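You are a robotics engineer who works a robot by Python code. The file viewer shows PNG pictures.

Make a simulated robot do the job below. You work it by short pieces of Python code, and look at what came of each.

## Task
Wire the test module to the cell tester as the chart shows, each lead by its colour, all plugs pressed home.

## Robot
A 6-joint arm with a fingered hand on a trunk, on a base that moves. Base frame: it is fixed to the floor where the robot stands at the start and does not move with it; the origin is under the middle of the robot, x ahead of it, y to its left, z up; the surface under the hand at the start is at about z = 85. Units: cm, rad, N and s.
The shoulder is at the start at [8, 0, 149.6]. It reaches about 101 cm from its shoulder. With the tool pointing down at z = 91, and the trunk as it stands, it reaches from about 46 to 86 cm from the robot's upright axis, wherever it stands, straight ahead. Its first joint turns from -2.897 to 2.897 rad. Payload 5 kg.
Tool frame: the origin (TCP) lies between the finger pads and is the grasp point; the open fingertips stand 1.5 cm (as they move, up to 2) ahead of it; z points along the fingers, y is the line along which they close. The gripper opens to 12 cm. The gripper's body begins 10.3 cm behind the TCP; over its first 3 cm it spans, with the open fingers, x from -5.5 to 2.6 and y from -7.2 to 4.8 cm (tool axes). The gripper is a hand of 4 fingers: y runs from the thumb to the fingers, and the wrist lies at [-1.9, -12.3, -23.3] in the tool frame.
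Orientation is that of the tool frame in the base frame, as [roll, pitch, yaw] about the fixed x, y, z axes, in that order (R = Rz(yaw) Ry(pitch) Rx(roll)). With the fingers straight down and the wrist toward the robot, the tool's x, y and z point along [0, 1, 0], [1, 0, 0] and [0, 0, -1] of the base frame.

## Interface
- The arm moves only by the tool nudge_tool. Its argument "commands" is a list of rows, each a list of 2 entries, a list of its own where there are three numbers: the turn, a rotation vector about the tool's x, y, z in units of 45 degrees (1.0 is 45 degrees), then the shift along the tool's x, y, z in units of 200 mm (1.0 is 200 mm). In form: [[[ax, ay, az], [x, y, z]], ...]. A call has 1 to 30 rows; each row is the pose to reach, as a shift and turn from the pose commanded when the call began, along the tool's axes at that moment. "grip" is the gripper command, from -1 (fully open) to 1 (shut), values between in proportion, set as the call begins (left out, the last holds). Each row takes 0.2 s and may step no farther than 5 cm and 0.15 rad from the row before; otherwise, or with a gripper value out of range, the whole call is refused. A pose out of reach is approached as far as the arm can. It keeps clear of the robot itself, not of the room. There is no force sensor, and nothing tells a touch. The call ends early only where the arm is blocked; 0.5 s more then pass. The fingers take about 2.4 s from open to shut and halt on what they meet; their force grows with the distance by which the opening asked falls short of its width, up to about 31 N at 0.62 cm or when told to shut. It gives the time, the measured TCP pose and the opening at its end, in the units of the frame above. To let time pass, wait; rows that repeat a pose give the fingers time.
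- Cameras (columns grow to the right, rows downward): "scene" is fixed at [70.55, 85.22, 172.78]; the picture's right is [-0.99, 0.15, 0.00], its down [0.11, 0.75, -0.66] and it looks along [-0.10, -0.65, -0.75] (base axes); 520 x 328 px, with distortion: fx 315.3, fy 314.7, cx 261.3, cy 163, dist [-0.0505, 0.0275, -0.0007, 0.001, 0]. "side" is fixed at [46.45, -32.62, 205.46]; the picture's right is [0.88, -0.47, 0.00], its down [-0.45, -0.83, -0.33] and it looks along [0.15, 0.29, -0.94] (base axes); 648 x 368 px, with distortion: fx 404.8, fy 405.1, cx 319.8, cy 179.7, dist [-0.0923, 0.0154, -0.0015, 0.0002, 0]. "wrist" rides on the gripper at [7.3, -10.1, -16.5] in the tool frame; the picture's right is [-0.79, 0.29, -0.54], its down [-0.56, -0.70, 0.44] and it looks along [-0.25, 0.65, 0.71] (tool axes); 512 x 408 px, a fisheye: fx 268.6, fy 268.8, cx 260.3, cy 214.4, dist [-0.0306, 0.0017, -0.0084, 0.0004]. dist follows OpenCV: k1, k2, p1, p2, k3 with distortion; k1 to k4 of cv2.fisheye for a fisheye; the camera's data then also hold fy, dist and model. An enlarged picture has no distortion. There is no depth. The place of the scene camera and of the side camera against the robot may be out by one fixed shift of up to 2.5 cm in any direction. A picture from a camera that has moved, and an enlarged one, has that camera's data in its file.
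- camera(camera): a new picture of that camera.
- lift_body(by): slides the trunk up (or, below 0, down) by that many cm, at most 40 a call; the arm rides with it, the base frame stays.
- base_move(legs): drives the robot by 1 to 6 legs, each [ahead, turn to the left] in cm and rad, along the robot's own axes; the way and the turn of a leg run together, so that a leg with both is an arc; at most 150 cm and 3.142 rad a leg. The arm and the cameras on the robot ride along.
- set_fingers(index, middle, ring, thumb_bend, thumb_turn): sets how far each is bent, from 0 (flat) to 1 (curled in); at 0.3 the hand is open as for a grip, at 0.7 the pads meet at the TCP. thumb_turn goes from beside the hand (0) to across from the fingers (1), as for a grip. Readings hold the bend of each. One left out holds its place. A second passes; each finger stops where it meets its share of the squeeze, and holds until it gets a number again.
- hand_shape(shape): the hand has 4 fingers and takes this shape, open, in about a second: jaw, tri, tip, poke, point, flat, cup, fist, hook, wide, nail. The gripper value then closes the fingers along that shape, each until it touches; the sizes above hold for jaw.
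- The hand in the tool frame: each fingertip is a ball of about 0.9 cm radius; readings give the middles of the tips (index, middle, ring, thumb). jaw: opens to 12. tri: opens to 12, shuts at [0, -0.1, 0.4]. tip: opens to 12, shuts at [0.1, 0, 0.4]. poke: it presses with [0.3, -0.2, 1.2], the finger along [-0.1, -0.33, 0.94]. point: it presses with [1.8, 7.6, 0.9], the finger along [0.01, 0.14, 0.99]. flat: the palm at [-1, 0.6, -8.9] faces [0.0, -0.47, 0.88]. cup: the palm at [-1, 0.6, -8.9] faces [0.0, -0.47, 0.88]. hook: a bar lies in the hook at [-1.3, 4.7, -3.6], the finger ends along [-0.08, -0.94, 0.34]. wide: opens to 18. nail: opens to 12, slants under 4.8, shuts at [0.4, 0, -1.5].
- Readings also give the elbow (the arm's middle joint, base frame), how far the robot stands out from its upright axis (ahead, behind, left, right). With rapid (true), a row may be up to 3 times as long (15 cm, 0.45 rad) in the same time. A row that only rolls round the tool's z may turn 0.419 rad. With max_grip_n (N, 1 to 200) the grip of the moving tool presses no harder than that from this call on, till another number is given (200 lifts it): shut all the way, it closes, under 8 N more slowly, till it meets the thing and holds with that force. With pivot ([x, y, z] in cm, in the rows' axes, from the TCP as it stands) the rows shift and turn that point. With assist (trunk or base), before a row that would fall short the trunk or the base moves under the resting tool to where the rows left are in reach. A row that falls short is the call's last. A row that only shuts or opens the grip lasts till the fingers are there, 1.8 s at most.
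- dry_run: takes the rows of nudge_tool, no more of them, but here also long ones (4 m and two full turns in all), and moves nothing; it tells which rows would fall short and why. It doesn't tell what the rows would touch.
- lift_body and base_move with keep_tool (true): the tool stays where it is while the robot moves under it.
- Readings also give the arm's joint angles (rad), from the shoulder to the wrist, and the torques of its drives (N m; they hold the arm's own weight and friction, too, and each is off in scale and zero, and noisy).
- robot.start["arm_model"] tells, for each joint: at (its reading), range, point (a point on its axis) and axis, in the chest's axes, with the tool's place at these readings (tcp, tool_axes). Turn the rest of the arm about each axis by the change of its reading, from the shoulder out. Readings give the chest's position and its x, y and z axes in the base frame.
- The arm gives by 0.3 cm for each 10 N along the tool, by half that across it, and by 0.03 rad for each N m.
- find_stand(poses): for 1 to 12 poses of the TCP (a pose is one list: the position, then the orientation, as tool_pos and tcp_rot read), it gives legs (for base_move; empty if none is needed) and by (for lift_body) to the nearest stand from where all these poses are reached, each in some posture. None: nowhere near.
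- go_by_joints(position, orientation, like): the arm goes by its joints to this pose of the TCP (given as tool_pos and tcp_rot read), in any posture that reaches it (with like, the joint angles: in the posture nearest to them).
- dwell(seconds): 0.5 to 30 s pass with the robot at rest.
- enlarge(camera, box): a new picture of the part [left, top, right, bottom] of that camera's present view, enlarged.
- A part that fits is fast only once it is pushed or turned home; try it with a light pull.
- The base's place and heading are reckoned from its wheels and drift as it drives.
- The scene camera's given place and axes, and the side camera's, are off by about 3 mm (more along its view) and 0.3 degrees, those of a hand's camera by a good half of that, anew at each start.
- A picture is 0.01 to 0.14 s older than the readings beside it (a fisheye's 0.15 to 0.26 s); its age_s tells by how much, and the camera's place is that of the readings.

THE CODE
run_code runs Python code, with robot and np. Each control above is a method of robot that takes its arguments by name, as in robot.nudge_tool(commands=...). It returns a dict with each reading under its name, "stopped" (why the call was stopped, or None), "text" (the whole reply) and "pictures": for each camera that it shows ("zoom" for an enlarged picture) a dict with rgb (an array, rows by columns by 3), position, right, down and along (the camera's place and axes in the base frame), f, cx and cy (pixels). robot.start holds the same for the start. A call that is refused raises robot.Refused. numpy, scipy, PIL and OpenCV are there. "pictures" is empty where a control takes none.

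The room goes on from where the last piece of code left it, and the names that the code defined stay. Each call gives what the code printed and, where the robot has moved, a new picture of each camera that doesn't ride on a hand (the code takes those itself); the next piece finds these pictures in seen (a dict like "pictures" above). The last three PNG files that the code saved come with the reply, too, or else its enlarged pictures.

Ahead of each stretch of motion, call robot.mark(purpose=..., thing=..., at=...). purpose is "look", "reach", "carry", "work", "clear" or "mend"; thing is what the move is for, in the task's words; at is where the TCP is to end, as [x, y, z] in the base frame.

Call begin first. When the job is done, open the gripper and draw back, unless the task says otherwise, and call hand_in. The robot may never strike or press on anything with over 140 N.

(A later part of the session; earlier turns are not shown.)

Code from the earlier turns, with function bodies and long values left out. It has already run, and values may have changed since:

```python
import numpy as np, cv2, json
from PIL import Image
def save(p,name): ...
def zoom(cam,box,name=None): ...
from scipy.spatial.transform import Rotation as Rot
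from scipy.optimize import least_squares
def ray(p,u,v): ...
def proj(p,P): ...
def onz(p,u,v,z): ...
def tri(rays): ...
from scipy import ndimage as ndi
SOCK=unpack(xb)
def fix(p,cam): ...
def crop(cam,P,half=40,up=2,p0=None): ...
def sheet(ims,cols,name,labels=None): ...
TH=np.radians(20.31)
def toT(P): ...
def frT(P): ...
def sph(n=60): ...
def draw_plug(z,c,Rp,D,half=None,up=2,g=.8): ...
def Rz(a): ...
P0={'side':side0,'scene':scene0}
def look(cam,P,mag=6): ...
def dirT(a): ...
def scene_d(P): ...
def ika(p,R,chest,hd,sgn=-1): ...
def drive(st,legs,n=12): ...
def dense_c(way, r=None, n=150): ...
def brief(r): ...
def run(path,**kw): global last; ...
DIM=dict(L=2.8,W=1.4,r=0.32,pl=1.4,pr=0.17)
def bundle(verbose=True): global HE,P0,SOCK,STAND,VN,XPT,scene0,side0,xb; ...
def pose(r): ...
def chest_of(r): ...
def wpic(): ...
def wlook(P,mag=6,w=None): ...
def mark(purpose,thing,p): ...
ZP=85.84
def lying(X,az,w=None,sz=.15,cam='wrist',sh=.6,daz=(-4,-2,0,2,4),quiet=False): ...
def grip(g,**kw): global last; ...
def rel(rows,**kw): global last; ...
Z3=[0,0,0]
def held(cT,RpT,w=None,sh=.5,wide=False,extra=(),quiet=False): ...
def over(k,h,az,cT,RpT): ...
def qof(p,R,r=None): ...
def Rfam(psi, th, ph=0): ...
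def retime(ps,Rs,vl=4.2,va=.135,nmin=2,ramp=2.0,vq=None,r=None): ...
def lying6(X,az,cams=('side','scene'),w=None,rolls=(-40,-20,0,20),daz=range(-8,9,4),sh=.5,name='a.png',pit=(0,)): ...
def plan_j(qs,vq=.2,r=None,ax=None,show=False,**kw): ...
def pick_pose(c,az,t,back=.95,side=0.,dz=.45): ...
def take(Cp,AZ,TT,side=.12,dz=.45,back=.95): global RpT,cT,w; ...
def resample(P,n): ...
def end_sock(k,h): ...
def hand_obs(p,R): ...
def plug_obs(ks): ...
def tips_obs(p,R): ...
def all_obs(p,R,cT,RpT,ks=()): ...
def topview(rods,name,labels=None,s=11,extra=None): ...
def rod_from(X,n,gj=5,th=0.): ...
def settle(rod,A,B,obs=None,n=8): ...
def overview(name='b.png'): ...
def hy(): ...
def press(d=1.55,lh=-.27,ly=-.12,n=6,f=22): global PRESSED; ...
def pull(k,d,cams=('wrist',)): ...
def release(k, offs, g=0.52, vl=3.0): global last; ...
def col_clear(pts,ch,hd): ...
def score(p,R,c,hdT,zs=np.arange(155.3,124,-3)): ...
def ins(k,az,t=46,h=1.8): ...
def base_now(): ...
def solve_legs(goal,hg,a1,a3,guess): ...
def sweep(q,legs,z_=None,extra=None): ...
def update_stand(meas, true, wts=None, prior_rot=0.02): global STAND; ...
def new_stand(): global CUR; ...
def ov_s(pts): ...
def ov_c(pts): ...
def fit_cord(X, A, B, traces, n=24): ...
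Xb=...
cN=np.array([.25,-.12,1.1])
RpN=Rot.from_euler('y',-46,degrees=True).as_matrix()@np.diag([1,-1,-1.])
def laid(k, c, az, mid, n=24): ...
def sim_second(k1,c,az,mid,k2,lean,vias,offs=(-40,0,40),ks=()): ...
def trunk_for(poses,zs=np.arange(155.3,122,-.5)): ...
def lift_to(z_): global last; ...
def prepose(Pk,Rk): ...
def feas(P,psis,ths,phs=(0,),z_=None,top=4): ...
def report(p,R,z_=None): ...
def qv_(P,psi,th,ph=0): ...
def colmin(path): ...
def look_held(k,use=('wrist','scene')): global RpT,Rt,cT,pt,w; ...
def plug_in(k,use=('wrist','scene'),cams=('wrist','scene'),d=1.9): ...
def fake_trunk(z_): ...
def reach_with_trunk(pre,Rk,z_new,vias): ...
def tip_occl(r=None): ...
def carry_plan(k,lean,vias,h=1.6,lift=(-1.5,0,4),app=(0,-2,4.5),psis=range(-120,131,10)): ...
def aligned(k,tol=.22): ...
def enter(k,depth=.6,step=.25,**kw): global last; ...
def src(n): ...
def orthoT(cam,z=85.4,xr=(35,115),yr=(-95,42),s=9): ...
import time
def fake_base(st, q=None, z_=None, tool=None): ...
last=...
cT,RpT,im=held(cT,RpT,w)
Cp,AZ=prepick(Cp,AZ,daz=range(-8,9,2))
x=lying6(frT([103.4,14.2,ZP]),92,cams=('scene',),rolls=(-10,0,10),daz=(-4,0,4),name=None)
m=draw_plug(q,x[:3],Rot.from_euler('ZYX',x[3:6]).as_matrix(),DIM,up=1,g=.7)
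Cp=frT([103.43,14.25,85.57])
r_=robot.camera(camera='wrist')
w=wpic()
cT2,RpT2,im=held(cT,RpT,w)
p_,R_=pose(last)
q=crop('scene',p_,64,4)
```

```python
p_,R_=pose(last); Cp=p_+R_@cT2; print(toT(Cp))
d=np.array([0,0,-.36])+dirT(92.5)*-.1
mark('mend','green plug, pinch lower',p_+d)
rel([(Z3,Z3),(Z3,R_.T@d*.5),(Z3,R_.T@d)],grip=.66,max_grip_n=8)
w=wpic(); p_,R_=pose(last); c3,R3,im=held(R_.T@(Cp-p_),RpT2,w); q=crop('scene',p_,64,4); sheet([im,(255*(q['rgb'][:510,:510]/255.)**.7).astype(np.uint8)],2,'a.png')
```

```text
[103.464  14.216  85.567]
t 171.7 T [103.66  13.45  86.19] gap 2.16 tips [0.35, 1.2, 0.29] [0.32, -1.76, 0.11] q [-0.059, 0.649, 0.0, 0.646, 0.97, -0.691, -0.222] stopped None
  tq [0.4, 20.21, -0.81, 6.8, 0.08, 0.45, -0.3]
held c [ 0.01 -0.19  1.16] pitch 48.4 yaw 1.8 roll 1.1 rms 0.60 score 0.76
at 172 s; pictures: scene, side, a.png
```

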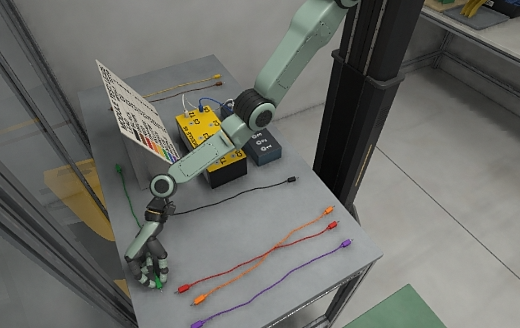

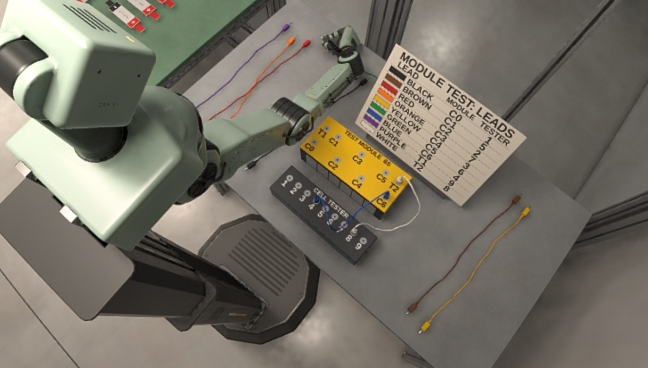

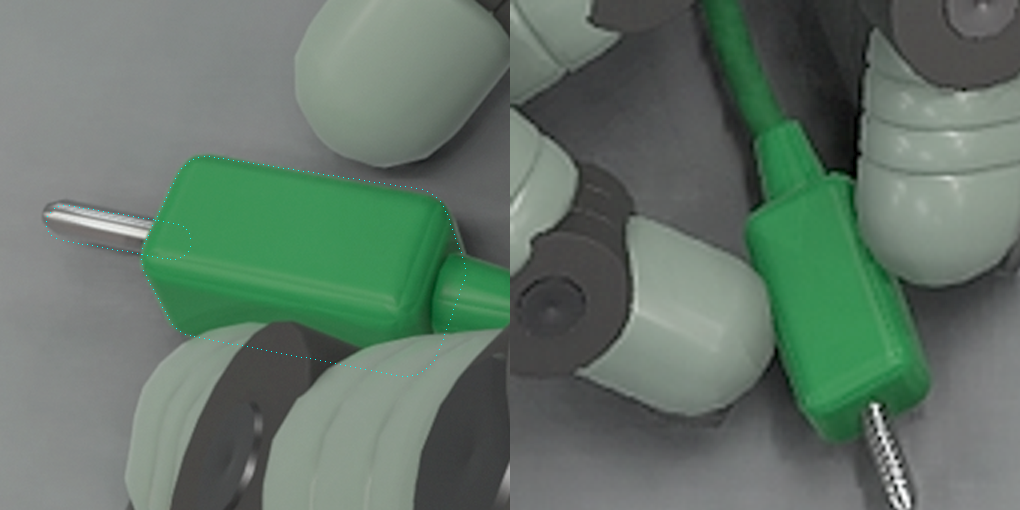

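```python
print(last['text'])
p_,R_=pose(last); w=wpic(); zw=wlook(p_+R_@np.array([0,0,.6]),4,w); zc=crop('scene',p_,80,4)
x=lying6(frT([103.4,14.3,ZP]),92,cams=('scene',),rolls=(0,),daz=(-4,0,4),name=None)
ims=[]
for z in (zw,zc):
    m=(255*(z['rgb']/255.)**.7).astype(np.uint8)
    for i in (0,3):
        C=p_+R_@np.array(last['fingertips'][i]); 
        for u in proj(z,C+sph(400)*.9)[cv2.convexHull(proj(z,C+sph(400)*.9).astype(np.float32),returnPoints=False).ravel()]: cv2.circle(m,(int(u[0]),int(u[1])),1,(255,255,0),-1)
    ims.append(cv2.copyMakeBorder(m,0,640-m.shape[0],0,640-m.shape[1],0))
sheet(ims,2,'a.png')
```

```text
t: 171.7
tool_pos: [90.61, 50.03, 86.19]
tcp_rot: [-3.135, -0.804, 1.989]
finger_gap: 2.16
shape: tip
bend: [0.69, 0.95, 0.97, 0.62, 1.0]
fingertips: [[0.35, 1.2, 0.29], [-1.07, -0.43, -5.99], [-3.26, -0.78, -6.96], [0.32, -1.76, 0.11]]
joint angles: [-0.059, 0.649, 0.0, 0.646, 0.97, -0.691, -0.222]
joint torques: [0.4, 20.21, -0.81, 6.8, 0.08, 0.45, -0.3]
elbow: [59.3, 13.4, 114.26]
joints allow a turn about the tool's z of: [1.222, 0.0]
trunk travel left (down, up): [-71.9, 12.1]
robot x, y, heading: [27.73, -3.53, 0.44]
stands out: [84.8, 29.6, 33.8, 33.8]
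chest position: [27.55, -3.43, 144.04]
chest axes: [[0.9035, 0.4285, 0.0007], [-0.4285, 0.9035, 0.0002], [-0.0005, -0.0005, 1.0]]
  T [103.18  14.28  85.93] az 92.4 pitch -4.7 roll -2.2 rms 0.67 sc 0.91
at 172 s; pictures: a.png
```

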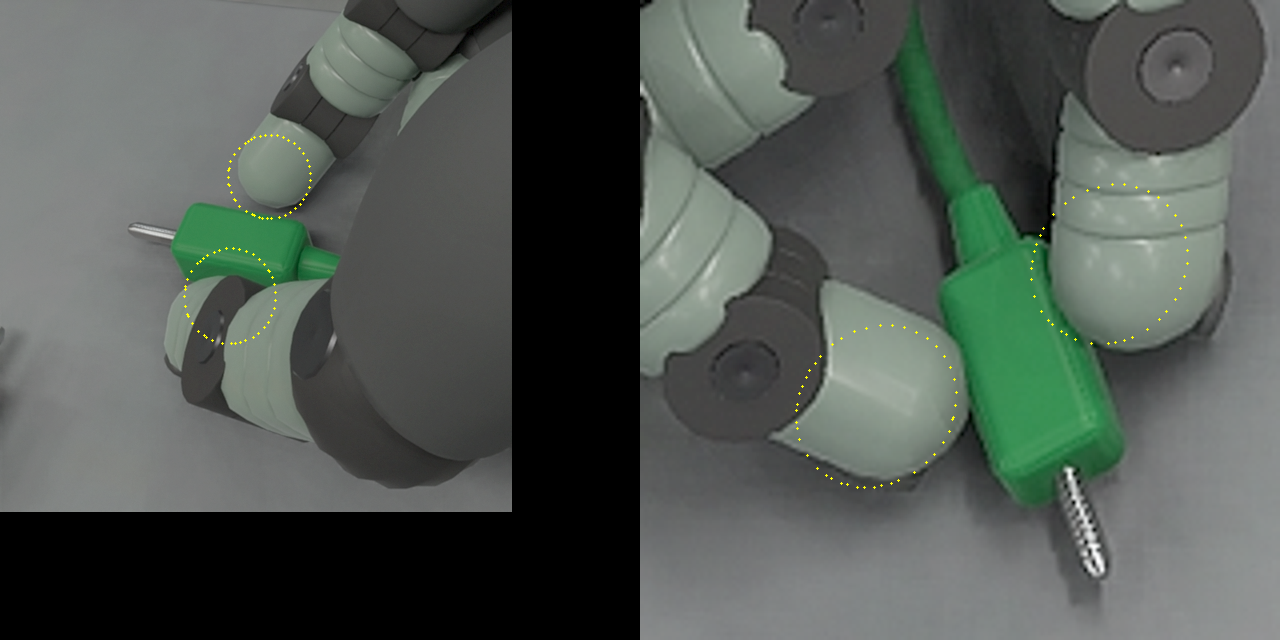

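```python
p_,R_=pose(last); d=np.array([0,0,.62])+frT([-.2,0,0])
mark('mend','green plug, lift the fingertips off the table',p_+d)
rel([(Z3,R_.T@d*.5),(Z3,R_.T@d)])
def two_views(cam='scene',name='a.png'):
    global w
    p_,R_=pose(last); w=wpic(); zw=wlook(p_+R_@np.array([0,0,.6]),4,w); zc=crop(cam,p_,64,4); ims=[]
    for z in (zw,zc):
        m=(255*(z['rgb']/255.)**.7).astype(np.uint8)
        for i in (0,3):
            U=proj(z,p_+R_@np.array(last['fingertips'][i])+sph(400)*.9)
            for u in U[cv2.convexHull(U.astype(np.float32),returnPoints=False).ravel()]: cv2.circle(m,(int(u[0]),int(u[1])),1,(255,255,0),-1)
        ims.append(m[:512,:512])
    sheet(ims,2,name)
two_views()
x=lying6(frT([103.3,14.3,ZP]),92,cams=('scene',),rolls=(0,),daz=(-4,0,4),name=None)
c2,a2,im=lying(x[:3],92,w,sz=.01)
c2,a2,im=lying(x[:3],92,w,sz=1)
```

```text
t 172.8 T [103.27  13.53  86.25] gap 1.49 tips [0.21, 1.33, 0.46] [0.23, -1.8, 0.36] q [-0.061, 0.623, 0.0, 0.703, 0.93, -0.709, -0.173] stopped None
  tq [0.22, 24.11, -0.72, 9.53, 1.09, 0.3, -0.01]
  T [102.84  14.27  85.93] az 96.6 pitch -4.7 roll -1.4 rms 0.57 sc 0.93
lying T [102.82  14.11  85.92] az 96.2 rms 0.71 score 0.79
lying T [103.18  14.47  85.31] az 96.8 rms 0.62 score 0.79
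at 173 s; pictures: scene, side, a.png
```

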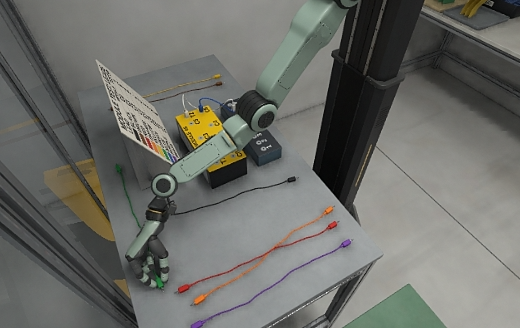

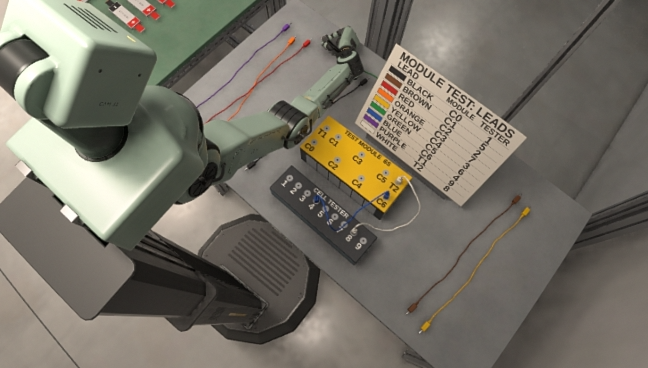

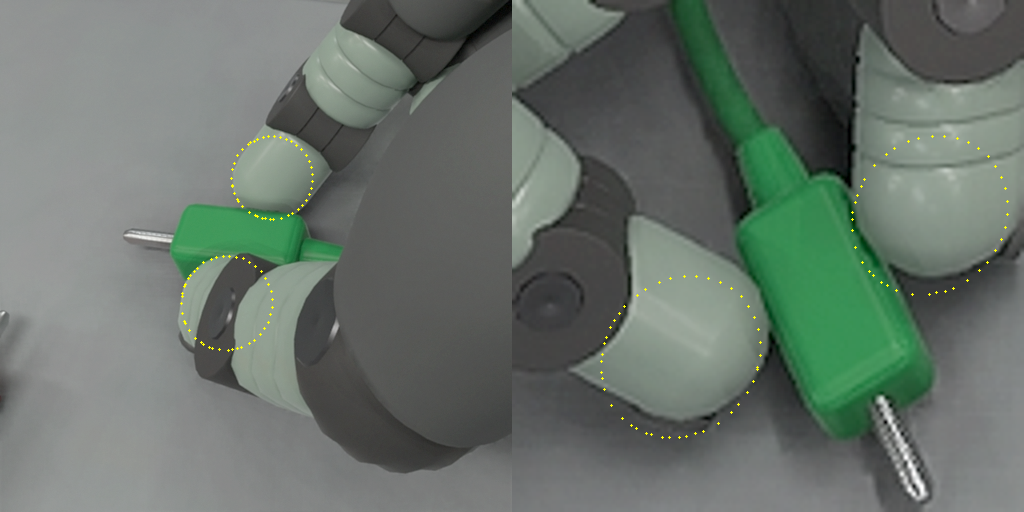

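```python
p_,R_=pose(last); d=np.array([0,0,.2])+frT([-.15,0,0])
rel([(Z3,R_.T@d)]); grip(1,max_grip_n=8); print(last['joint torques'])
two_views()
x=lying6(frT([102.9,14.3,ZP]),94,cams=('scene',),rolls=(0,),daz=(-4,0,4),name=None)
cT,RpT,im=held(np.array([.1,-.15,1.05]),RpT2,w); Image.fromarray(im).save('b.png')
```

```text
t 173.5 T [103.12  13.54  86.54] gap 1.58 tips [0.21, 1.33, 0.46] [0.06, -1.89, 0.31] q [-0.063, 0.614, 0.0, 0.724, 0.916, -0.716, -0.155] stopped None
  tq [0.39, 24.53, -0.6, 10.54, 1.41, 0.52, 0.1]
t 174.6 T [103.14  13.52  86.56] gap 1.08 tips [0.21, 1.26, 0.5] [0.04, -1.52, 0.3] q [-0.061, 0.614, 0.0, 0.726, 0.916, -0.716, -0.157] stopped None
[0.12, 25.35, -0.71, 10.63, 1.37, 0.63, 0.08]
  T [102.78  14.28  85.93] az 97.1 pitch -5.1 roll -1.7 rms 0.60 sc 0.83
held c [-0.1  -0.05  1.38] pitch 47.9 yaw -4.9 roll -0.4 rms 0.60 score 0.78
at 175 s; pictures: scene, side, a.png, b.png
```

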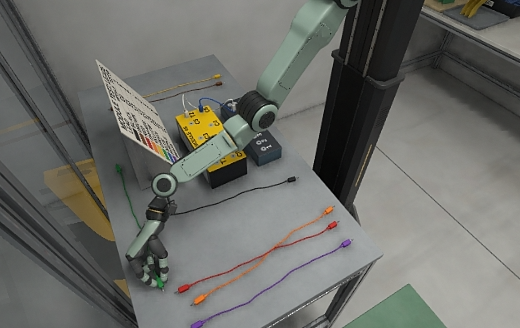

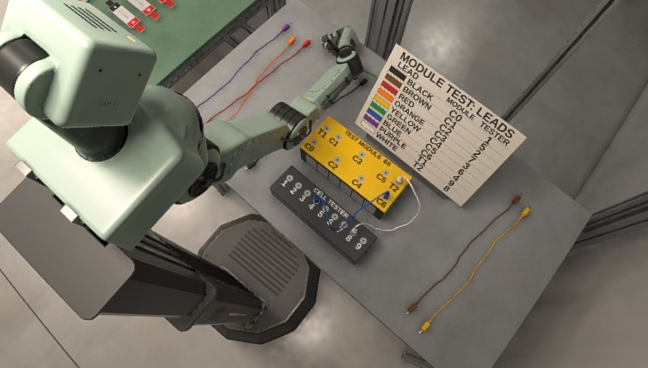

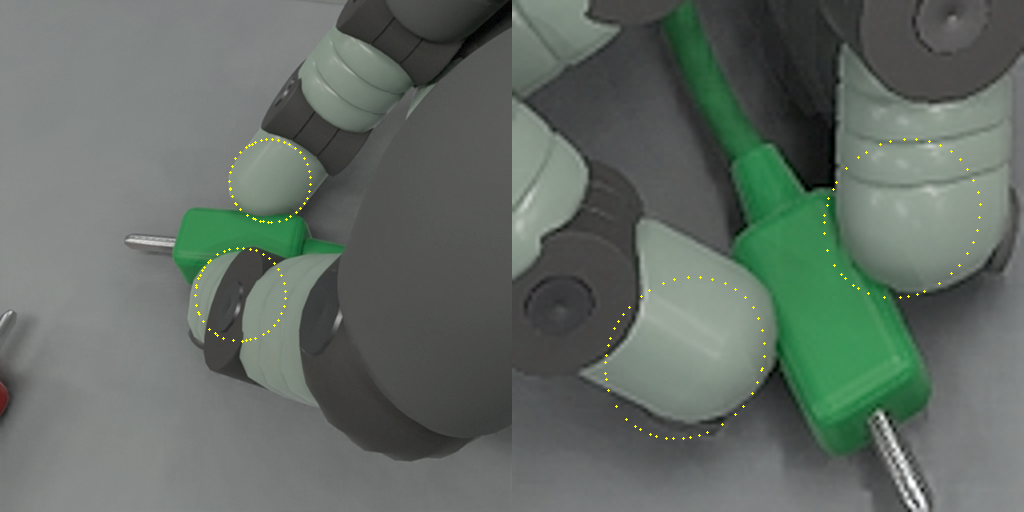

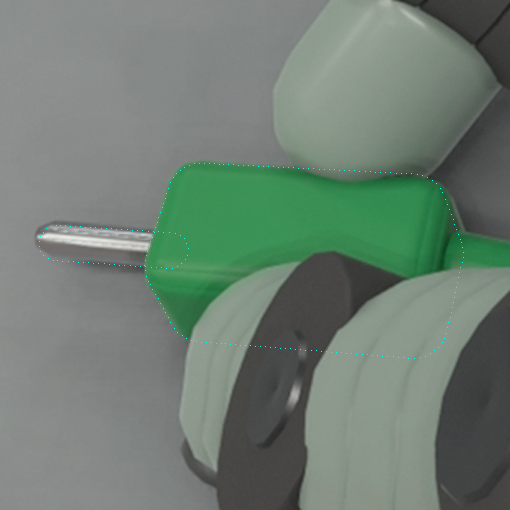

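```python
p_,R_=pose(last); zc=crop('scene',p_,64,4); Tp=p_+np.array(last['fingertips'])@R_.T
def ballfit(z,C,pts):
    rs_=[ray(z,*u) for u in pts]
    f=lambda v:[np.linalg.norm(np.cross(C+v[0]*z['right']+v[1]*z['down']-o,d))-.86 for o,d in rs_]
    s=least_squares(f,[0,0]); return C+s.x[0]*z['right']+s.x[1]*z['down'],s.fun.round(2)
Ci,e1=ballfit(zc,Tp[0],[(745-512,272),(770-512,305),(776-512,345),(758-512,392),(725-512,416),(690-512,421)])
Ct,e2=ballfit(zc,Tp[3],[(838-512,215),(855-512,260),(885-512,284),(925-512,291),(965-512,281),(995-512,252),(1008-512,210)]); print(e1,e2,toT(Ci-Tp[0]),toT(Ct-Tp[3]))
o=w['position']; dv=p_+R_@cT-o; dv/=np.linalg.norm(dv)
def rs_(d):
    r=[np.cross(x[:3]-(o+d),dv)/.03]
    for C,T0 in ((Ci,Tp[0]),(Ct,Tp[3])):
        v=C-zc['position']; v/=np.linalg.norm(v); r.append(np.cross(T0+d-C,v)/.07)
    return np.concatenate(r)
s=least_squares(rs_,Z3); print('offset',toT(s.x).round(2),s.fun.round(1)); c_=R_.T@(x[:3]-p_-s.x); print('cT',c_.round(2))
Rp=Rot.from_euler('ZYX',x[3:6]).as_matrix(); print('tips in plug frame',((Tp[[0,3]]+s.x-x[:3])@Rp).round(2))
print('nominal',((np.array([[.2,1.3,.55],[.02,-1.5,.31]])-cN)@RpN).round(2))
```

```text
[ 0.03 -0.02 -0.02  0.02  0.01 -0.  ] [ 0.15  0.04 -0.02 -0.03  0.03  0.07  0.1 ] [-0.227 -0.015  0.108] [-0.236  0.132 -0.001]
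offset [-0.13  0.    0.07] [-0.1  1.2  0.7 -0.9  0.9 -0.6  1.4  2.1 -0.5]
cT [ 0.03 -0.2   1.04]
tips in plug frame [[-0.33 -1.45  0.48]
 [-0.36  1.34  0.6 ]]
nominal [[-0.43 -1.42  0.35]
 [-0.73  1.38  0.38]]
at 175 s; pictures: 952_zoom.png
```

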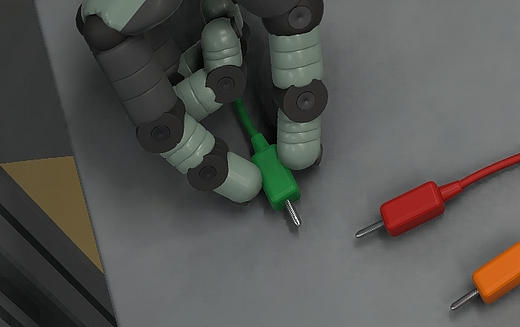

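```python
cT=np.array([.03,-.2,1.04])
ch,hd=chest_of(last); ch=ch.copy()
for P in ([92,8,138],[92,8,140],[96,10,138],[88,6,138]): feas(P,range(0,121,10),range(-50,51,10),phs=(-15,0,15),top=3); 
print()
for P in ([92,8,138],[92,8,140],[92,8,135]): feas(P,range(0,121,10),(-50,-45),phs=(-15,0,15),top=3)
# from the stand behind
keep=last; last=fake_base(np.array([7.3,-12.1,np.radians(-51)]),qof(*pose(keep)),155.6); ch,hd=chest_of(last)
for lean in (150,165,180,195): print(lean,report(*over('6',-1.4,lean,cT,RpT)))
print('C5',report(*over('C5',-1.4,100,cN,RpN)))
for az in (-20,0,20): print(az,report(*pick_pose(frT([75,-61,ZP]),az,46)))
print(score(*over('6',-1.4,180,cT,RpT),(7.3,-12.1),-51),score(*over('C5',-1.4,100,cN,RpN),(7.3,-12.1),-51),score(*pick_pose(frT([75,-61,ZP]),0,46),(7.3,-12.1),-51),score(*pick_pose(XPT['orange_n'],188,46),(7.3,-12.1),-51))
last=keep
```

```text
[92, 8, 138]
    (np.float64(0.26), 20, 50, -15, [0.08, 0.8, 0.0, 1.99, 0.82, -1.75, 0.71])
    (np.float64(0.25), 10, 50, -15, [0.03, 0.76, 0.0, 2.11, 0.63, -1.76, 0.81])
    (np.float64(0.25), 30, 50, -15, [0.11, 0.85, 0.0, 1.85, 0.99, -1.75, 0.58])
[92, 8, 140]
    (np.float64(0.24), 20, 50, -15, [0.08, 0.84, 0.0, 1.98, 0.83, -1.77, 0.73])
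    (np.float64(0.24), 30, 50, -15, [0.11, 0.89, 0.0, 1.84, 1.0, -1.77, 0.61])
    (np.float64(0.21), 10, -50, -15, [-0.61, 0.93, 0.0, 1.89, -0.95, -1.8, -0.71])
[96, 10, 138]
    (np.float64(0.34), 20, 50, -15, [0.04, 0.85, 0.0, 1.85, 0.78, -1.67, 0.65])
    (np.float64(0.33), 10, 50, -15, [-0.01, 0.81, 0.0, 1.97, 0.59, -1.68, 0.77])
    (np.float64(0.32), 30, 50, -15, [0.07, 0.9, 0.0, 1.7, 0.95, -1.68, 0.51])
[88, 6, 138]
    (np.float64(0.19), 20, 50, -15, [0.13, 0.76, 0.0, 2.12, 0.88, -1.82, 0.77])
    (np.float64(0.19), 30, 50, -15, [0.16, 0.8, 0.0, 1.99, 1.05, -1.82, 0.65])
    (np.float64(0.17), 10, 50, -15, [0.08, 0.73, 0.0, 2.24, 0.69, -1.84, 0.86])

[92, 8, 138]
    (np.float64(0.22), 10, -50, -15, [-0.61, 0.89, 0.0, 1.9, -0.94, -1.78, -0.68])
    (np.float64(0.22), 20, -50, -15, [-0.57, 0.85, 0.0, 2.02, -0.76, -1.79, -0.79])
    (np.float64(0.21), 0, -50, -15, [-0.63, 0.93, 0.0, 1.77, -1.1, -1.8, -0.56])
[92, 8, 140]
    (np.float64(0.21), 10, -50, -15, [-0.61, 0.93, 0.0, 1.89, -0.95, -1.8, -0.71])
    (np.float64(0.19), 0, -50, -15, [-0.63, 0.97, 0.0, 1.76, -1.1, -1.81, -0.59])
    (np.float64(0.19), 20, -50, -15, [-0.57, 0.9, 0.0, 2.01, -0.76, -1.81, -0.81])
[92, 8, 135]
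    (np.float64(0.26), 20, -50, -15, [-0.57, 0.78, 0.0, 2.03, -0.75, -1.75, -0.75])
    (np.float64(0.25), 10, -50, -15, [-0.61, 0.82, 0.0, 1.92, -0.93, -1.75, -0.64])
    (np.float64(0.25), 30, -50, -15, [-0.5, 0.76, 0.0, 2.13, -0.54, -1.76, -0.84])
150 q [-0.24 -0.23  0.    1.78  0.93 -1.09 -2.17] m 0.78 col 2.7 {'table': 7.6, 'mod': 7.3, 'tes': 1.8, 'chart': 26.9, 'arm': 19.5}{'blue': -0.4, 'white': 5.4}
165 q [-0.16 -0.12  0.    1.68  0.99 -1.38 -2.37] m 0.62 col 6.7 {'table': 7.6, 'mod': 8.0, 'tes': 1.8, 'chart': 27.6, 'arm': 18.5}{'blue': -0.8, 'white': 4.6}
180 q [-0.13  0.01  0.    1.55  1.   -1.63 -2.54] m 0.38 col 8.4 {'table': 7.6, 'mod': 8.7, 'tes': 1.8, 'chart': 28.3, 'arm': 17.1}{'blue': -0.1, 'white': 3.8}
195 q [-0.13  0.14  0.    1.39  0.97 -1.82 -2.7 ] m 0.18 col 10.2 {'table': 7.6, 'mod': 8.2, 'tes': 1.8, 'chart': 27.8, 'arm': 16.2}{'blue': -0.2, 'white': 2.7}
C5 q [-0.83  0.22  0.    1.42 -0.57 -0.83 -0.3 ] m 0.96 col 9.9 {'table': 11.5, 'mod': 1.8, 'tes': 11.6, 'chart': 8.4, 'arm': 16.6}{'blue': 5.5, 'white': 4.3}
-20 q [-0.42  0.69  0.    0.21 -1.5  -0.56  2.96] m -1.46 col 15.8 {'table': 0.7, 'mod': 2.2, 'tes': 5.1, 'chart': 7.6, 'arm': 2.5}{'blue': 1.6, 'white': 1.3}
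0 q [-0.28  0.68  0.    0.21 -2.05 -0.19 -3.07] m -0.83 col 16.1 {'table': 0.7, 'mod': 7.5, 'tes': 6.3, 'chart': 8.5, 'arm': 6.6}{'blue': 9.0, 'white': 4.9}
20 q [-0.14  0.7   0.    0.21  1.8  -0.25 -0.92] m -1.67 col 16.6 {'table': 0.7, 'mod': 13.3, 'tes': 10.6, 'chart': 9.3, 'arm': 10.9}{'blue': 14.1, 'white': 9.2}
137-155 125-155 131-152 137-140
at 175 s; pictures: none, as the robot has not moved
```

```python
ch,hd=chest_of(last); p_,R_=pose(last)
for psi in (30,45,60,75):
    print(psi,[(ph,round(ika(frT([94,9,138.5]),Rfam(psi,-48,ph),ch,hd)[1],2)) for ph in (0,-15,-30)])
qs=[qof(p_+[0,0,4],R_@Rot.from_euler('y',0.05).as_matrix()),qv_([104,13,102],6,18),qv_([104,11.5,118],18,-20,-5),qv_([102,10,129],35,-42,-12),qv_([94,9,138.5],55,-49,-22)]
print(np.array(qs).round(2))
path=plan_j(qs,show=True,ax=RpT[:,0],vq=.16,vl=3.6,ramp=4); print(colmin(path))
```

```text
30 [(0, np.float64(0.11)), (-15, np.float64(0.21)), (-30, np.float64(0.36))]
45 [(0, np.float64(0.08)), (-15, np.float64(0.18)), (-30, np.float64(0.35))]
60 [(0, np.float64(0.05)), (-15, np.float64(0.17)), (-30, np.float64(0.36))]
75 [(0, np.float64(0.03)), (-15, np.float64(0.18)), (-30, np.float64(0.36))]
[[-0.05  0.57  0.    0.89  0.88 -0.81 -0.03]
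 [-0.19  0.67  0.    1.28  0.17 -1.26  0.26]
 [-0.36  0.84  0.    1.47 -0.33 -1.56 -0.15]
 [-0.38  0.8   0.    1.79 -0.31 -1.56 -0.69]
 [-0.22  0.79  0.    2.18  0.24 -1.75 -0.97]]
rows 25 joint margin 0.25 at 24 max dq 0.15 {'table': 1.4, 'mod': 11.7, 'tes': 30.9, 'chart': 5.3, 'arm': 5.4} q end [-0.22  0.79  0.    2.18  0.24 -1.75 -0.97]
   [103.2  13.5  87. ] [-0.12  0.99 -0.03] z [-0.03  0.72 -0.69]
   [103.3  14.   93.2] [-0.15  0.99 -0.  ] z [-0.05  0.74 -0.67]
   [103.5  14.   98.9] [-0.2   0.92 -0.33] z [-0.07  0.47 -0.88]
   [104.4  12.3 105.6] [-0.17  0.74 -0.65] z [ 0.01  0.13 -0.99]
   [104.3  11.5 114.6] [-0.15  0.45 -0.88] z [ 0.12 -0.21 -0.97]
   [103.5  11.2 122.1] [-0.09  0.21 -0.97] z [ 0.33 -0.37 -0.87]
   [101.5   9.7 130.7] [ 0.09  0.03 -1.  ] z [ 0.59 -0.41 -0.7 ]
   [ 96.6   9.1 137.1] [ 0.19  0.07 -0.98] z [ 0.76 -0.2  -0.62]
   [ 94.    9.  138.5] [ 0.2   0.1  -0.97] z [ 0.79 -0.09 -0.61]
   [ 94.    9.  138.5] [ 0.2   0.1  -0.97] z [ 0.79 -0.09 -0.61]
15.4
at 175 s; pictures: none, as the robot has not moved
```

```python
mark('carry','green lead',path[-1][0]+[0,0,11.5])
run(path,grip=1,max_grip_n=15)
if not last['stopped']: lift_to(155.6)
w=wpic(); p_,R_=pose(last); c_,R2,im=held(cT,RpT,w); Image.fromarray(im).save('b.png')
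```

```text
t 180.1 T [ 94.05   8.88 138.46] gap 0.93 tips [0.21, 1.26, 0.5] [-0.02, -1.52, 0.3] q [-0.216, 0.794, 0.0, 2.176, 0.246, -1.751, -0.974] stopped None
  err [ 0.04 -0.1  -0.04] [0.001 0.001 0.002]
t 182.1 T [ 94.04   8.92 149.94] gap 0.94 tips [0.21, 1.26, 0.5] [0.14, -1.51, 0.24] q [-0.216, 0.792, 0.0, 2.178, 0.244, -1.749, -0.974] stopped None
held c [ 0.02 -0.16  1.25] pitch 43.3 yaw -3.7 roll 0.4 rms 0.35 score 0.85
at 182 s; pictures: scene, side, b.png
```

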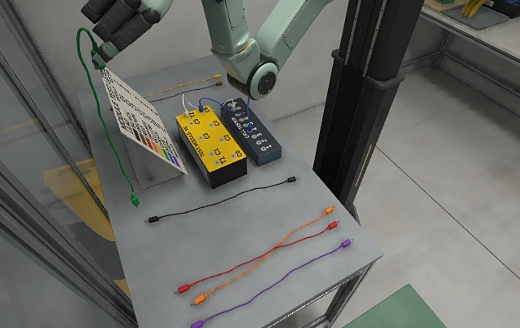

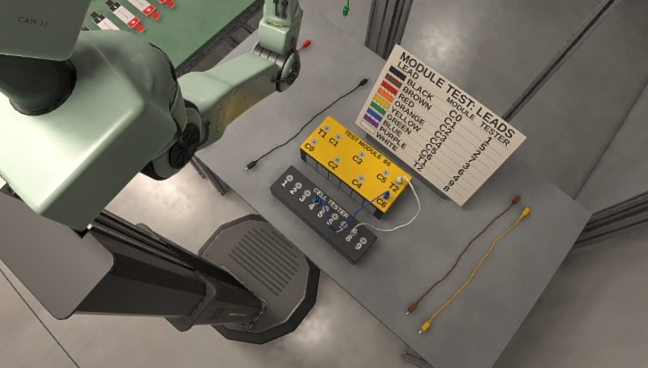

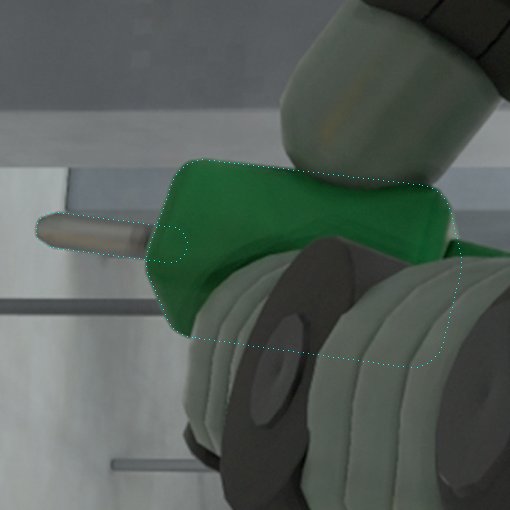

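```python
cT,RpT=c_,R2
def hang_at(us,uc):
    X,e=tri([ray(P0['side'],*us),ray(P0['scene'],*uc)]); print('hanging plug',toT(X).round(1),np.round(e,1),'rel TCP',toT(X-pose(last)[0]).round(1)); return X
Xh=hang_at((346,10),(135,200))
q=qof(*pose(last)); legs=[(-18.3,np.radians(-12)),(0,np.radians(-42))]; sweep(q,legs)
c0,h0=chest_of(last); rel_h=Rz(-h0)@(Xh-c0)
for x,y,h in drive(base_now(),legs,4):
    P=frT([x,y,c0[2]])+Rz(h+TH)@rel_h; print(np.round([x,y,np.degrees(h)],1),toT(P).round(1),'chart %.1f'%scene_d(P[None]+np.c_[np.zeros((12,2)),np.arange(12)-2])['chart'].min())
```

```text
hanging plug [ 99.5   4.3 111.6] [0.1 0.1] rel TCP [  5.5  -4.6 -38.3]
sweep {'table': 63.8, 'mod': 54.2, 'tes': 58.7, 'chart': 37.8, 'arm': 29.8, 'wall': 53.5, 'legs': 19.1, 'blue': 23.1, 'white': 31.7}
[ 20.9 -13.    0.6] [ 95.8   0.2 111.6] chart 15.8
[ 16.3 -12.9  -2.4] [ 91.8  -3.7 111.6] chart 12.0
[ 11.8 -12.6  -5.4] [ 87.6  -7.3 111.6] chart 9.7
[  7.2 -12.   -8.4] [ 83.2 -10.7 111.6] chart 10.2
[  7.2 -12.  -18.9] [ 82.2 -24.6 111.6] chart 9.9
[  7.2 -12.  -29.4] [ 78.6 -38.1 111.6] chart 13.0
[  7.2 -12.  -39.9] [ 72.7 -50.6 111.6] chart 18.2
[  7.2 -12.  -50.4] [ 64.6 -61.9 111.6] chart 25.8
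at 182 s; pictures: none, as the robot has not moved
```

```python
legs=[(-19,float(np.radians(-12))),(0,float(np.radians(-40)))]
st2=drive(base_now(),legs)[-1]; mark('carry','green lead',pose(fake_base(st2,q))[0])
last=robot.base_move(legs=[list(l) for l in legs]); brief(last); print(base_now(),st2)
new_stand(); overview()
```

```text
t 185.9 T [ 64.78 -53.98 149.97] gap 0.94 tips [0.21, 1.26, 0.5] [0.02, -1.57, 0.27] q [-0.215, 0.792, 0.0, 2.178, 0.248, -1.751, -0.972] stopped None
[  6.213 -11.936  -0.865] [  6.527 -12.007  -0.845]
at 186 s; pictures: scene, side, b.png
```

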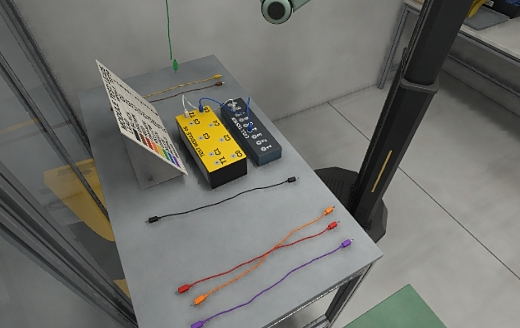

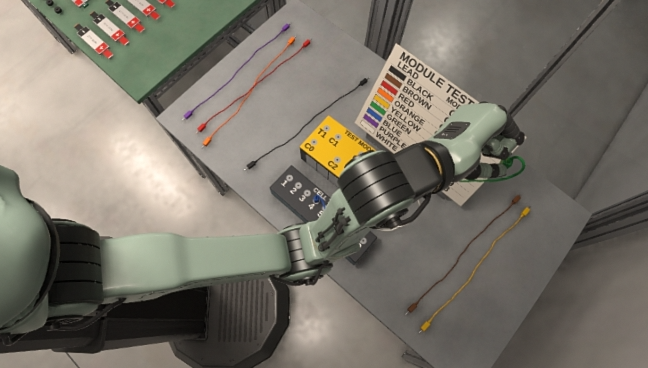

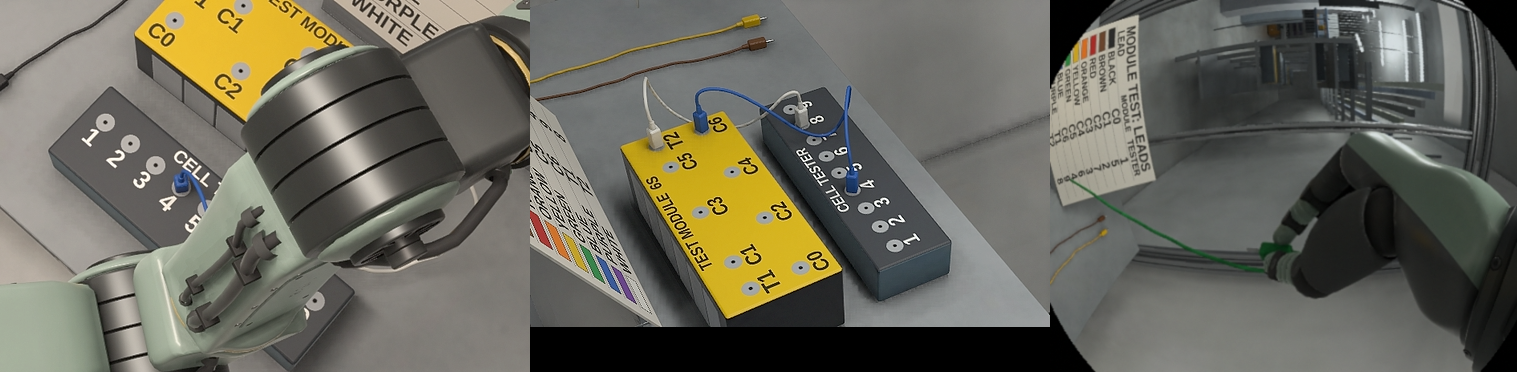

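```python
w=wpic(); p_,R_=pose(last)
im=cv2.resize((255*(w['rgb']/255.)**.7).astype(np.uint8)[:, :300],None,fx=2,fy=2,interpolation=cv2.INTER_CUBIC)
XPT['brown_f']=frT([98.3,-70.1,ZP]); XPT['yellow_f']=frT([96.9,-74.6,ZP])
for k,az in (('brown_f',-10),('yellow_f',-8)):
    c,a,_=lying(XPT[k],az,cam='side',sz=.02); XPT[k]=c
for P in [XPT['brown_f'],XPT['yellow_f']]+[frT(P) for P in ((96.9,-57.5,115.9),(82.7,-57.5,89.4))]:
    u=proj(w,P)[0]; cv2.circle(im,(int(u[0]*2),int(u[1]*2)),3,(0,255,255),1)
q=crop('side',p_,130,3); m=draw_plug(q,p_+R_@cT,R_@RpT,DIM,up=1)
sc_=zoom('scene',[140,0,230,100])
sheet([cv2.copyMakeBorder(x,0,816-x.shape[0],0,780-x.shape[1],0) for x in (im,m)],2,'a.png'); save(sc_,'b.png')
```

```text
lying T [ 98.04 -70.08  85.84] az -8.0 rms 0.68 score 0.83
lying T [ 96.57 -74.57  85.84] az -5.7 rms 0.59 score 0.86
at 191 s; pictures: a.png, b.png
```

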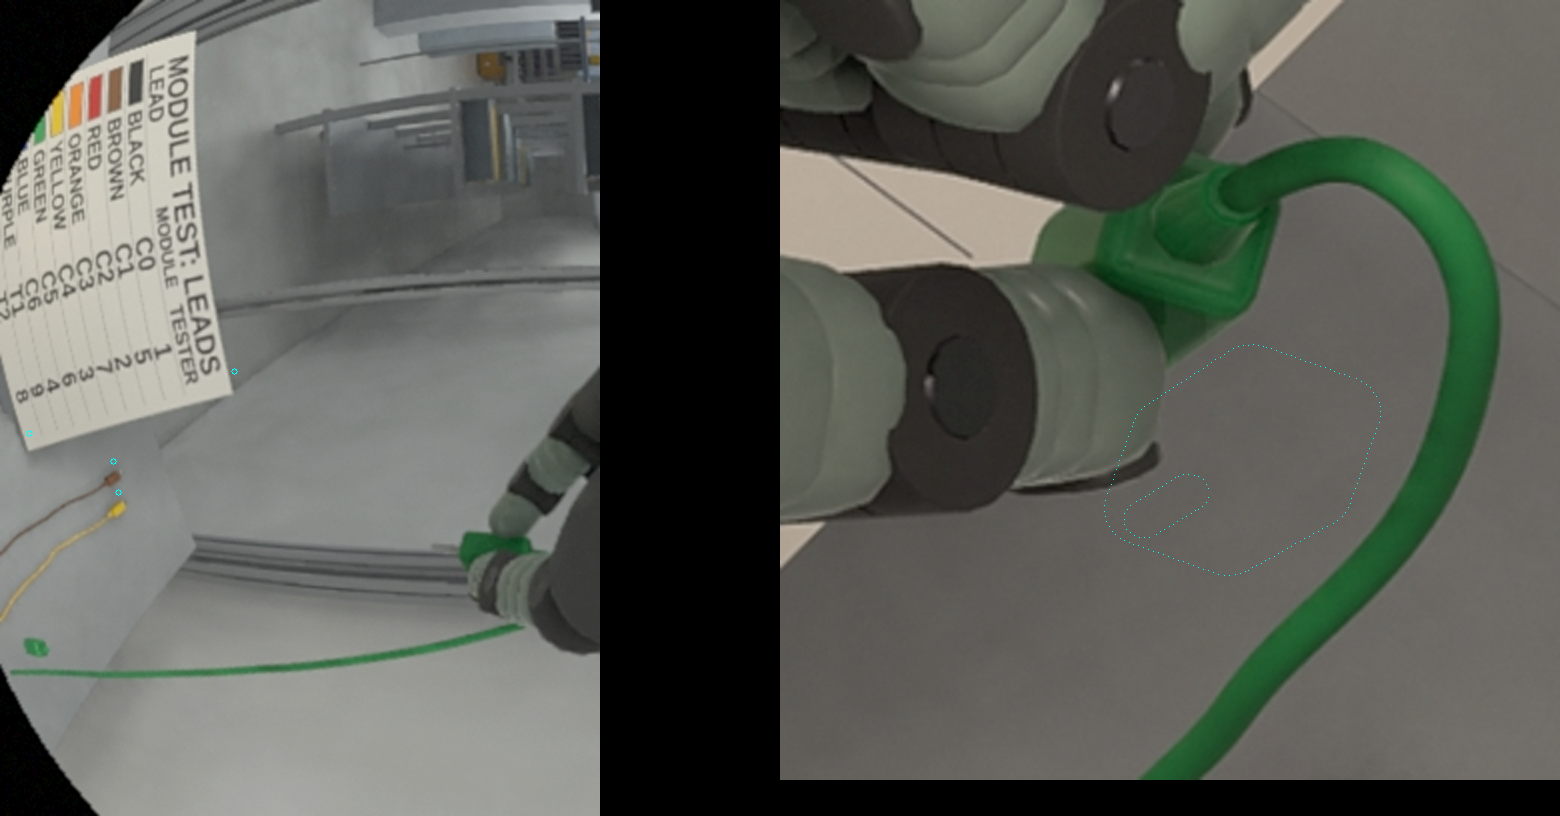

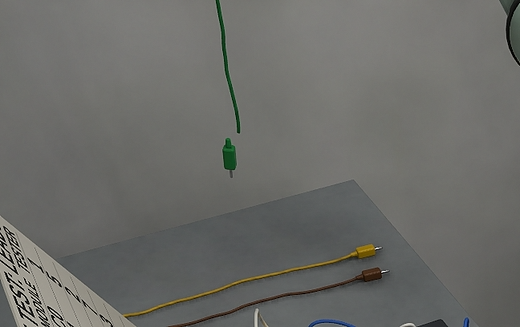

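```python
back=p_+R_@(cT-RpT[:,0]*1.4); tb=onz(q,1195-780,237,back[2])
meas=[onz(w,112/2,478.5/2,ZP),onz(w,117/2,510/2,ZP),back,back,onz(w,232/2,394/2,115.9)]
true=[XPT['brown_f'],XPT['yellow_f'],tb,tb,frT([96.9,-57.5,115.9])]
print(toT(np.array(true)-np.array(meas)).round(2))
update_stand(meas,true,prior_rot=.03); print(base_now(),toT(pose(last)[0]))
def green_uv(z):
    a=z['rgb'].astype(int); m=(a[...,1]-a[...,0]>25)&(a[...,1]-a[...,2]>15); m=ndi.binary_opening(m,np.ones((7,7))); y,x=np.nonzero(m); return (x.mean(),y.mean()) if len(x) else None
for i in range(12):
    z=fix(zoom('scene',[140,10,230,100]),'scene'); print(np.round(green_uv(z),0),end=' ')
```

```text
[[ 1.6   2.   -0.  ]
 [ 1.78  2.08 -0.  ]
 [ 0.96  1.61  0.  ]
 [ 0.96  1.61  0.  ]
 [ 1.51  2.11  0.  ]]
stand 4 [ 0.701  1.225 -0.006] resid [-0.12  0.11 -0.16 -0.03  0.25 -0.    0.25 -0.   -0.22 -0.07] dz [ 0.  0.  0.  0. -0.]
[  6.585 -11.561  -0.846] [ 65.957 -52.462 149.97 ]
[288. 171.] [273. 178.] [257. 182.] [257. 182.] [242. 183.] [228. 182.] [218. 178.] [218. 179.] [211. 173.] [211. 173.] [209. 165.] [212. 156.]
at 195 s; pictures: 977_zoom.png, 978_zoom.png, 979_zoom.png
```

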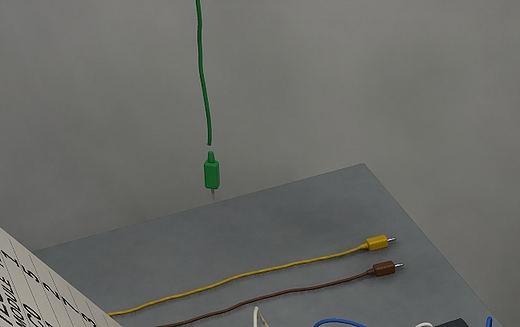

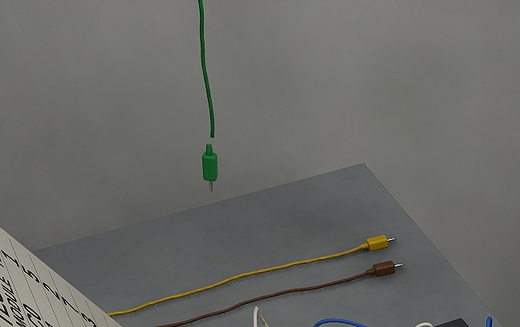

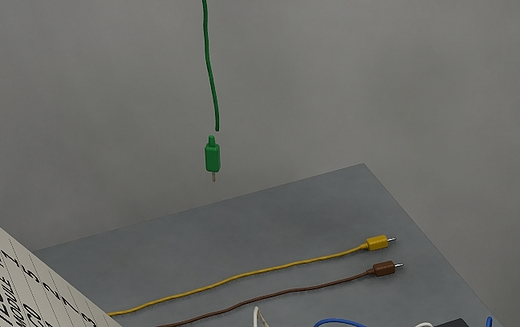

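```python
print(np.round(Xb[::2],1))
def blue_rod():
    best=None
    for h4 in (143,):
        for tw in np.radians(np.arange(-360,361,45)):
            rod=rod_from(Xb,24); A=end_sock('C6',0); B=end_sock('4',0)
            t=np.diff(rod.X,axis=0); t/=np.linalg.norm(t,axis=1)[:,None]
            th0=rod.twist(np.vstack([A[1],t,-B[1]]),A,B)
            for sg in (1,-1):
                B2=end_sock('4',np.degrees(sg*(tw-th0))); rod.th=tw
                if abs(rod.twist(np.vstack([A[1],t,-B2[1]]),A,B2)-tw)<.05: break
            settle(rod,A,B2,n=5); e=np.linalg.norm(rod.X-resample(Xb,24)[0],axis=1).mean()
            if best is None or e<best[0]: best=(e,tw,rod,A,B2)
    print('blue model misfit %.2f twist %.0f'%(best[0],np.degrees(best[1]))); return best[2:]
t0=time.time(); rb,Ab,Bb=blue_rod(); print(time.time()-t0)
def sim_ins(rod,A,B,k,lean,vias,ks,cT,RpT,ret=((-5,0,6),)):
    rod=rod.copy(); ph,Re=over(k,1.6,lean,cT,RpT); p1=over(k,.35,lean,cT,RpT)[0]; pe=over(k,-1.4,lean,cT,RpT)[0]; out=[]
    way=[(ph+frT(v),Re) for v in vias]+[(ph,Re),(p1,Re)]; fk_=fake_base(base_now(),tool=way[0])
    for p,R in retime(*dense_c(way[1:],fk_),vl=.5,va=.05): rod.step(A,B,all_obs(p,R,cT,RpT,ks),outer=1)
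    out.append(rod.X.copy())
    for f_ in (.3,.6,1): rod.step(A,B,all_obs(p1+(pe-p1)*f_,Re,cT,RpT,ks),outer=1)
    way=[(pe-Re[:,2]*2.2,Re)]+[(pe+frT(v),Re) for v in ret]; fk_=fake_base(base_now(),tool=(pe,Re))
    for p,R in retime(*dense_c(way,fk_),vl=.6,va=.05): rod.step(A,B,np.vstack([hand_obs(p,R),tips_obs(p,R),plug_obs(list(ks)+[k])]),outer=1)
    out.append(rod.X.copy()); settle(rod,A,B,plug_obs(list(ks)+[k]),n=6); out.append(rod.X.copy()); return out,rod
opts={'above':[(0,-3,12),(0,-1,5)],'right':[(-5,-12,5),(-3,-6,2),(-1,-2,.5)],'front':[(-12,-4,3),(-8,0,1),(-3,0,.3)],'back':[(4,-6,10),(3,-1,4),(1,0,1)]}
ims=[]; RES={}
for n_,v in opts.items():
    o,rd=sim_ins(rb,Ab,Bb,'6',180,v,['8','T2'],cT,RpT,ret=((-6,0,6),(-9,-4,14))); RES[n_]=rd
    ims.append(topview([rb.X]+o,None,[n_,'hover','retreated','settled'],s=11)[150:,200:])
sheet(ims,2,'a.png'); print(time.time()-t0)
```

```text
[[ 68.  -38.8  98.7]
 [ 66.2 -38.1 100.9]
 [ 63.1 -37.1  99.9]
 [ 60.4 -36.   97.4]
 [ 57.9 -35.4  94.2]
 [ 54.5 -34.9  91.9]
 [ 51.2 -34.3  93.7]
 [ 50.2 -33.4  97.6]
 [ 50.8 -31.5 101. ]
 [ 52.6 -28.8 102.6]
 [ 54.6 -26.8 101.2]
 [ 54.7 -25.3  98.1]
 [ 54.8 -23.9  94.9]]
blue model misfit 3.07 twist 45
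2.3740711212158203
Traceback (most recent call last):
  File "code149", line 29, in <module>
    ims.append(topview([rb.X]+o,None,[n_,'hover','retreated','settled'],s=11)[150:,200:])
               ~~~~~~~^^^^^^^^^^^^^^^^^^^^^^^^^^^^^^^^^^^^^^^^^^^^^^^^^^^^^^^
  File "code67", line 6, in topview
    P=toT(SOCK[k]); cv2.circle(im,f(P),int(.9*s),(120,120,120),1); cv2.putText(im,k,(f(P)[0]-8,f(P)[1]+22),0,.4,(0,0,0),1)
          ~~~~^^^
KeyError: 'save'
at 195 s; pictures: none, as the robot has not moved
```

```python
names=list(SOCK); print(names)
def rod_fit(X,k1,k2,tws,ks=(),show=True):
    best=None; X=resample(X,24)[0]
    for tw in np.radians(tws):
        rod=rod_from(X,24); A=end_sock(k1,0); B=end_sock(k2,0); t=np.diff(rod.X,axis=0); t/=np.linalg.norm(t,axis=1)[:,None]; T_=np.vstack([A[1],t,-B[1]])
        th0=rod.twist(T_,A,B); rod.th=tw
        B2=min((end_sock(k2,np.degrees(sg*(tw-th0))) for sg in (1,-1)),key=lambda B2:abs(rod.twist(T_,A,B2)-tw))
        settle(rod,A,B2,plug_obs(ks),n=6); e=np.linalg.norm(rod.X-X,axis=1).mean()
        if show: print('%d: %.2f (%.0f)'%(np.degrees(tw),e,np.degrees(rod.th)),end='  ')
        if best is None or e<best[0]: best=(e,tw,rod,A,B2)
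    print('misfit %.2f twist %.0f'%(best[0],np.degrees(best[1]))); return best[2:]
rb,Ab,Bb=rod_fit(Xb,'C6','4',range(-30,121,10))
ims=[]; RES={}
for n_,v in opts.items():
    o,rd=sim_ins(rb,Ab,Bb,'6',180,v,['8','T2'],cT,RpT,ret=((-6,0,6),(-9,-4,14))); RES[n_]=rd
    ims.append(topview([rb.X]+o+[Xb],None,[n_,'hover','retreated','settled','real'],s=11)[150:,200:])
sheet(ims,2,'a.png',labels=list(opts)); print(time.time()-t0)
```

```text
['T1', 'C1', 'C0', 'C2', 'C3', 'C4', 'C5', 'T2', 'C6', '1', '2', '3', '4', '5', '6', '7', '8', '9']
-29: 3.78 (35)  -20: 3.62 (35)  -10: 3.47 (34)  0: 3.34 (34)  10: 3.22 (34)  20: 3.13 (33)  29: 3.08 (32)  40: 3.06 (32)  50: 3.09 (31)  59: 3.16 (30)  70: 3.27 (29)  80: 3.42 (29)  90: 3.60 (28)  100: 3.80 (28)  110: 4.04 (27)  119: 4.39 (27)  misfit 3.06 twist 40
28.164824962615967
at 195 s; pictures: a.png
```

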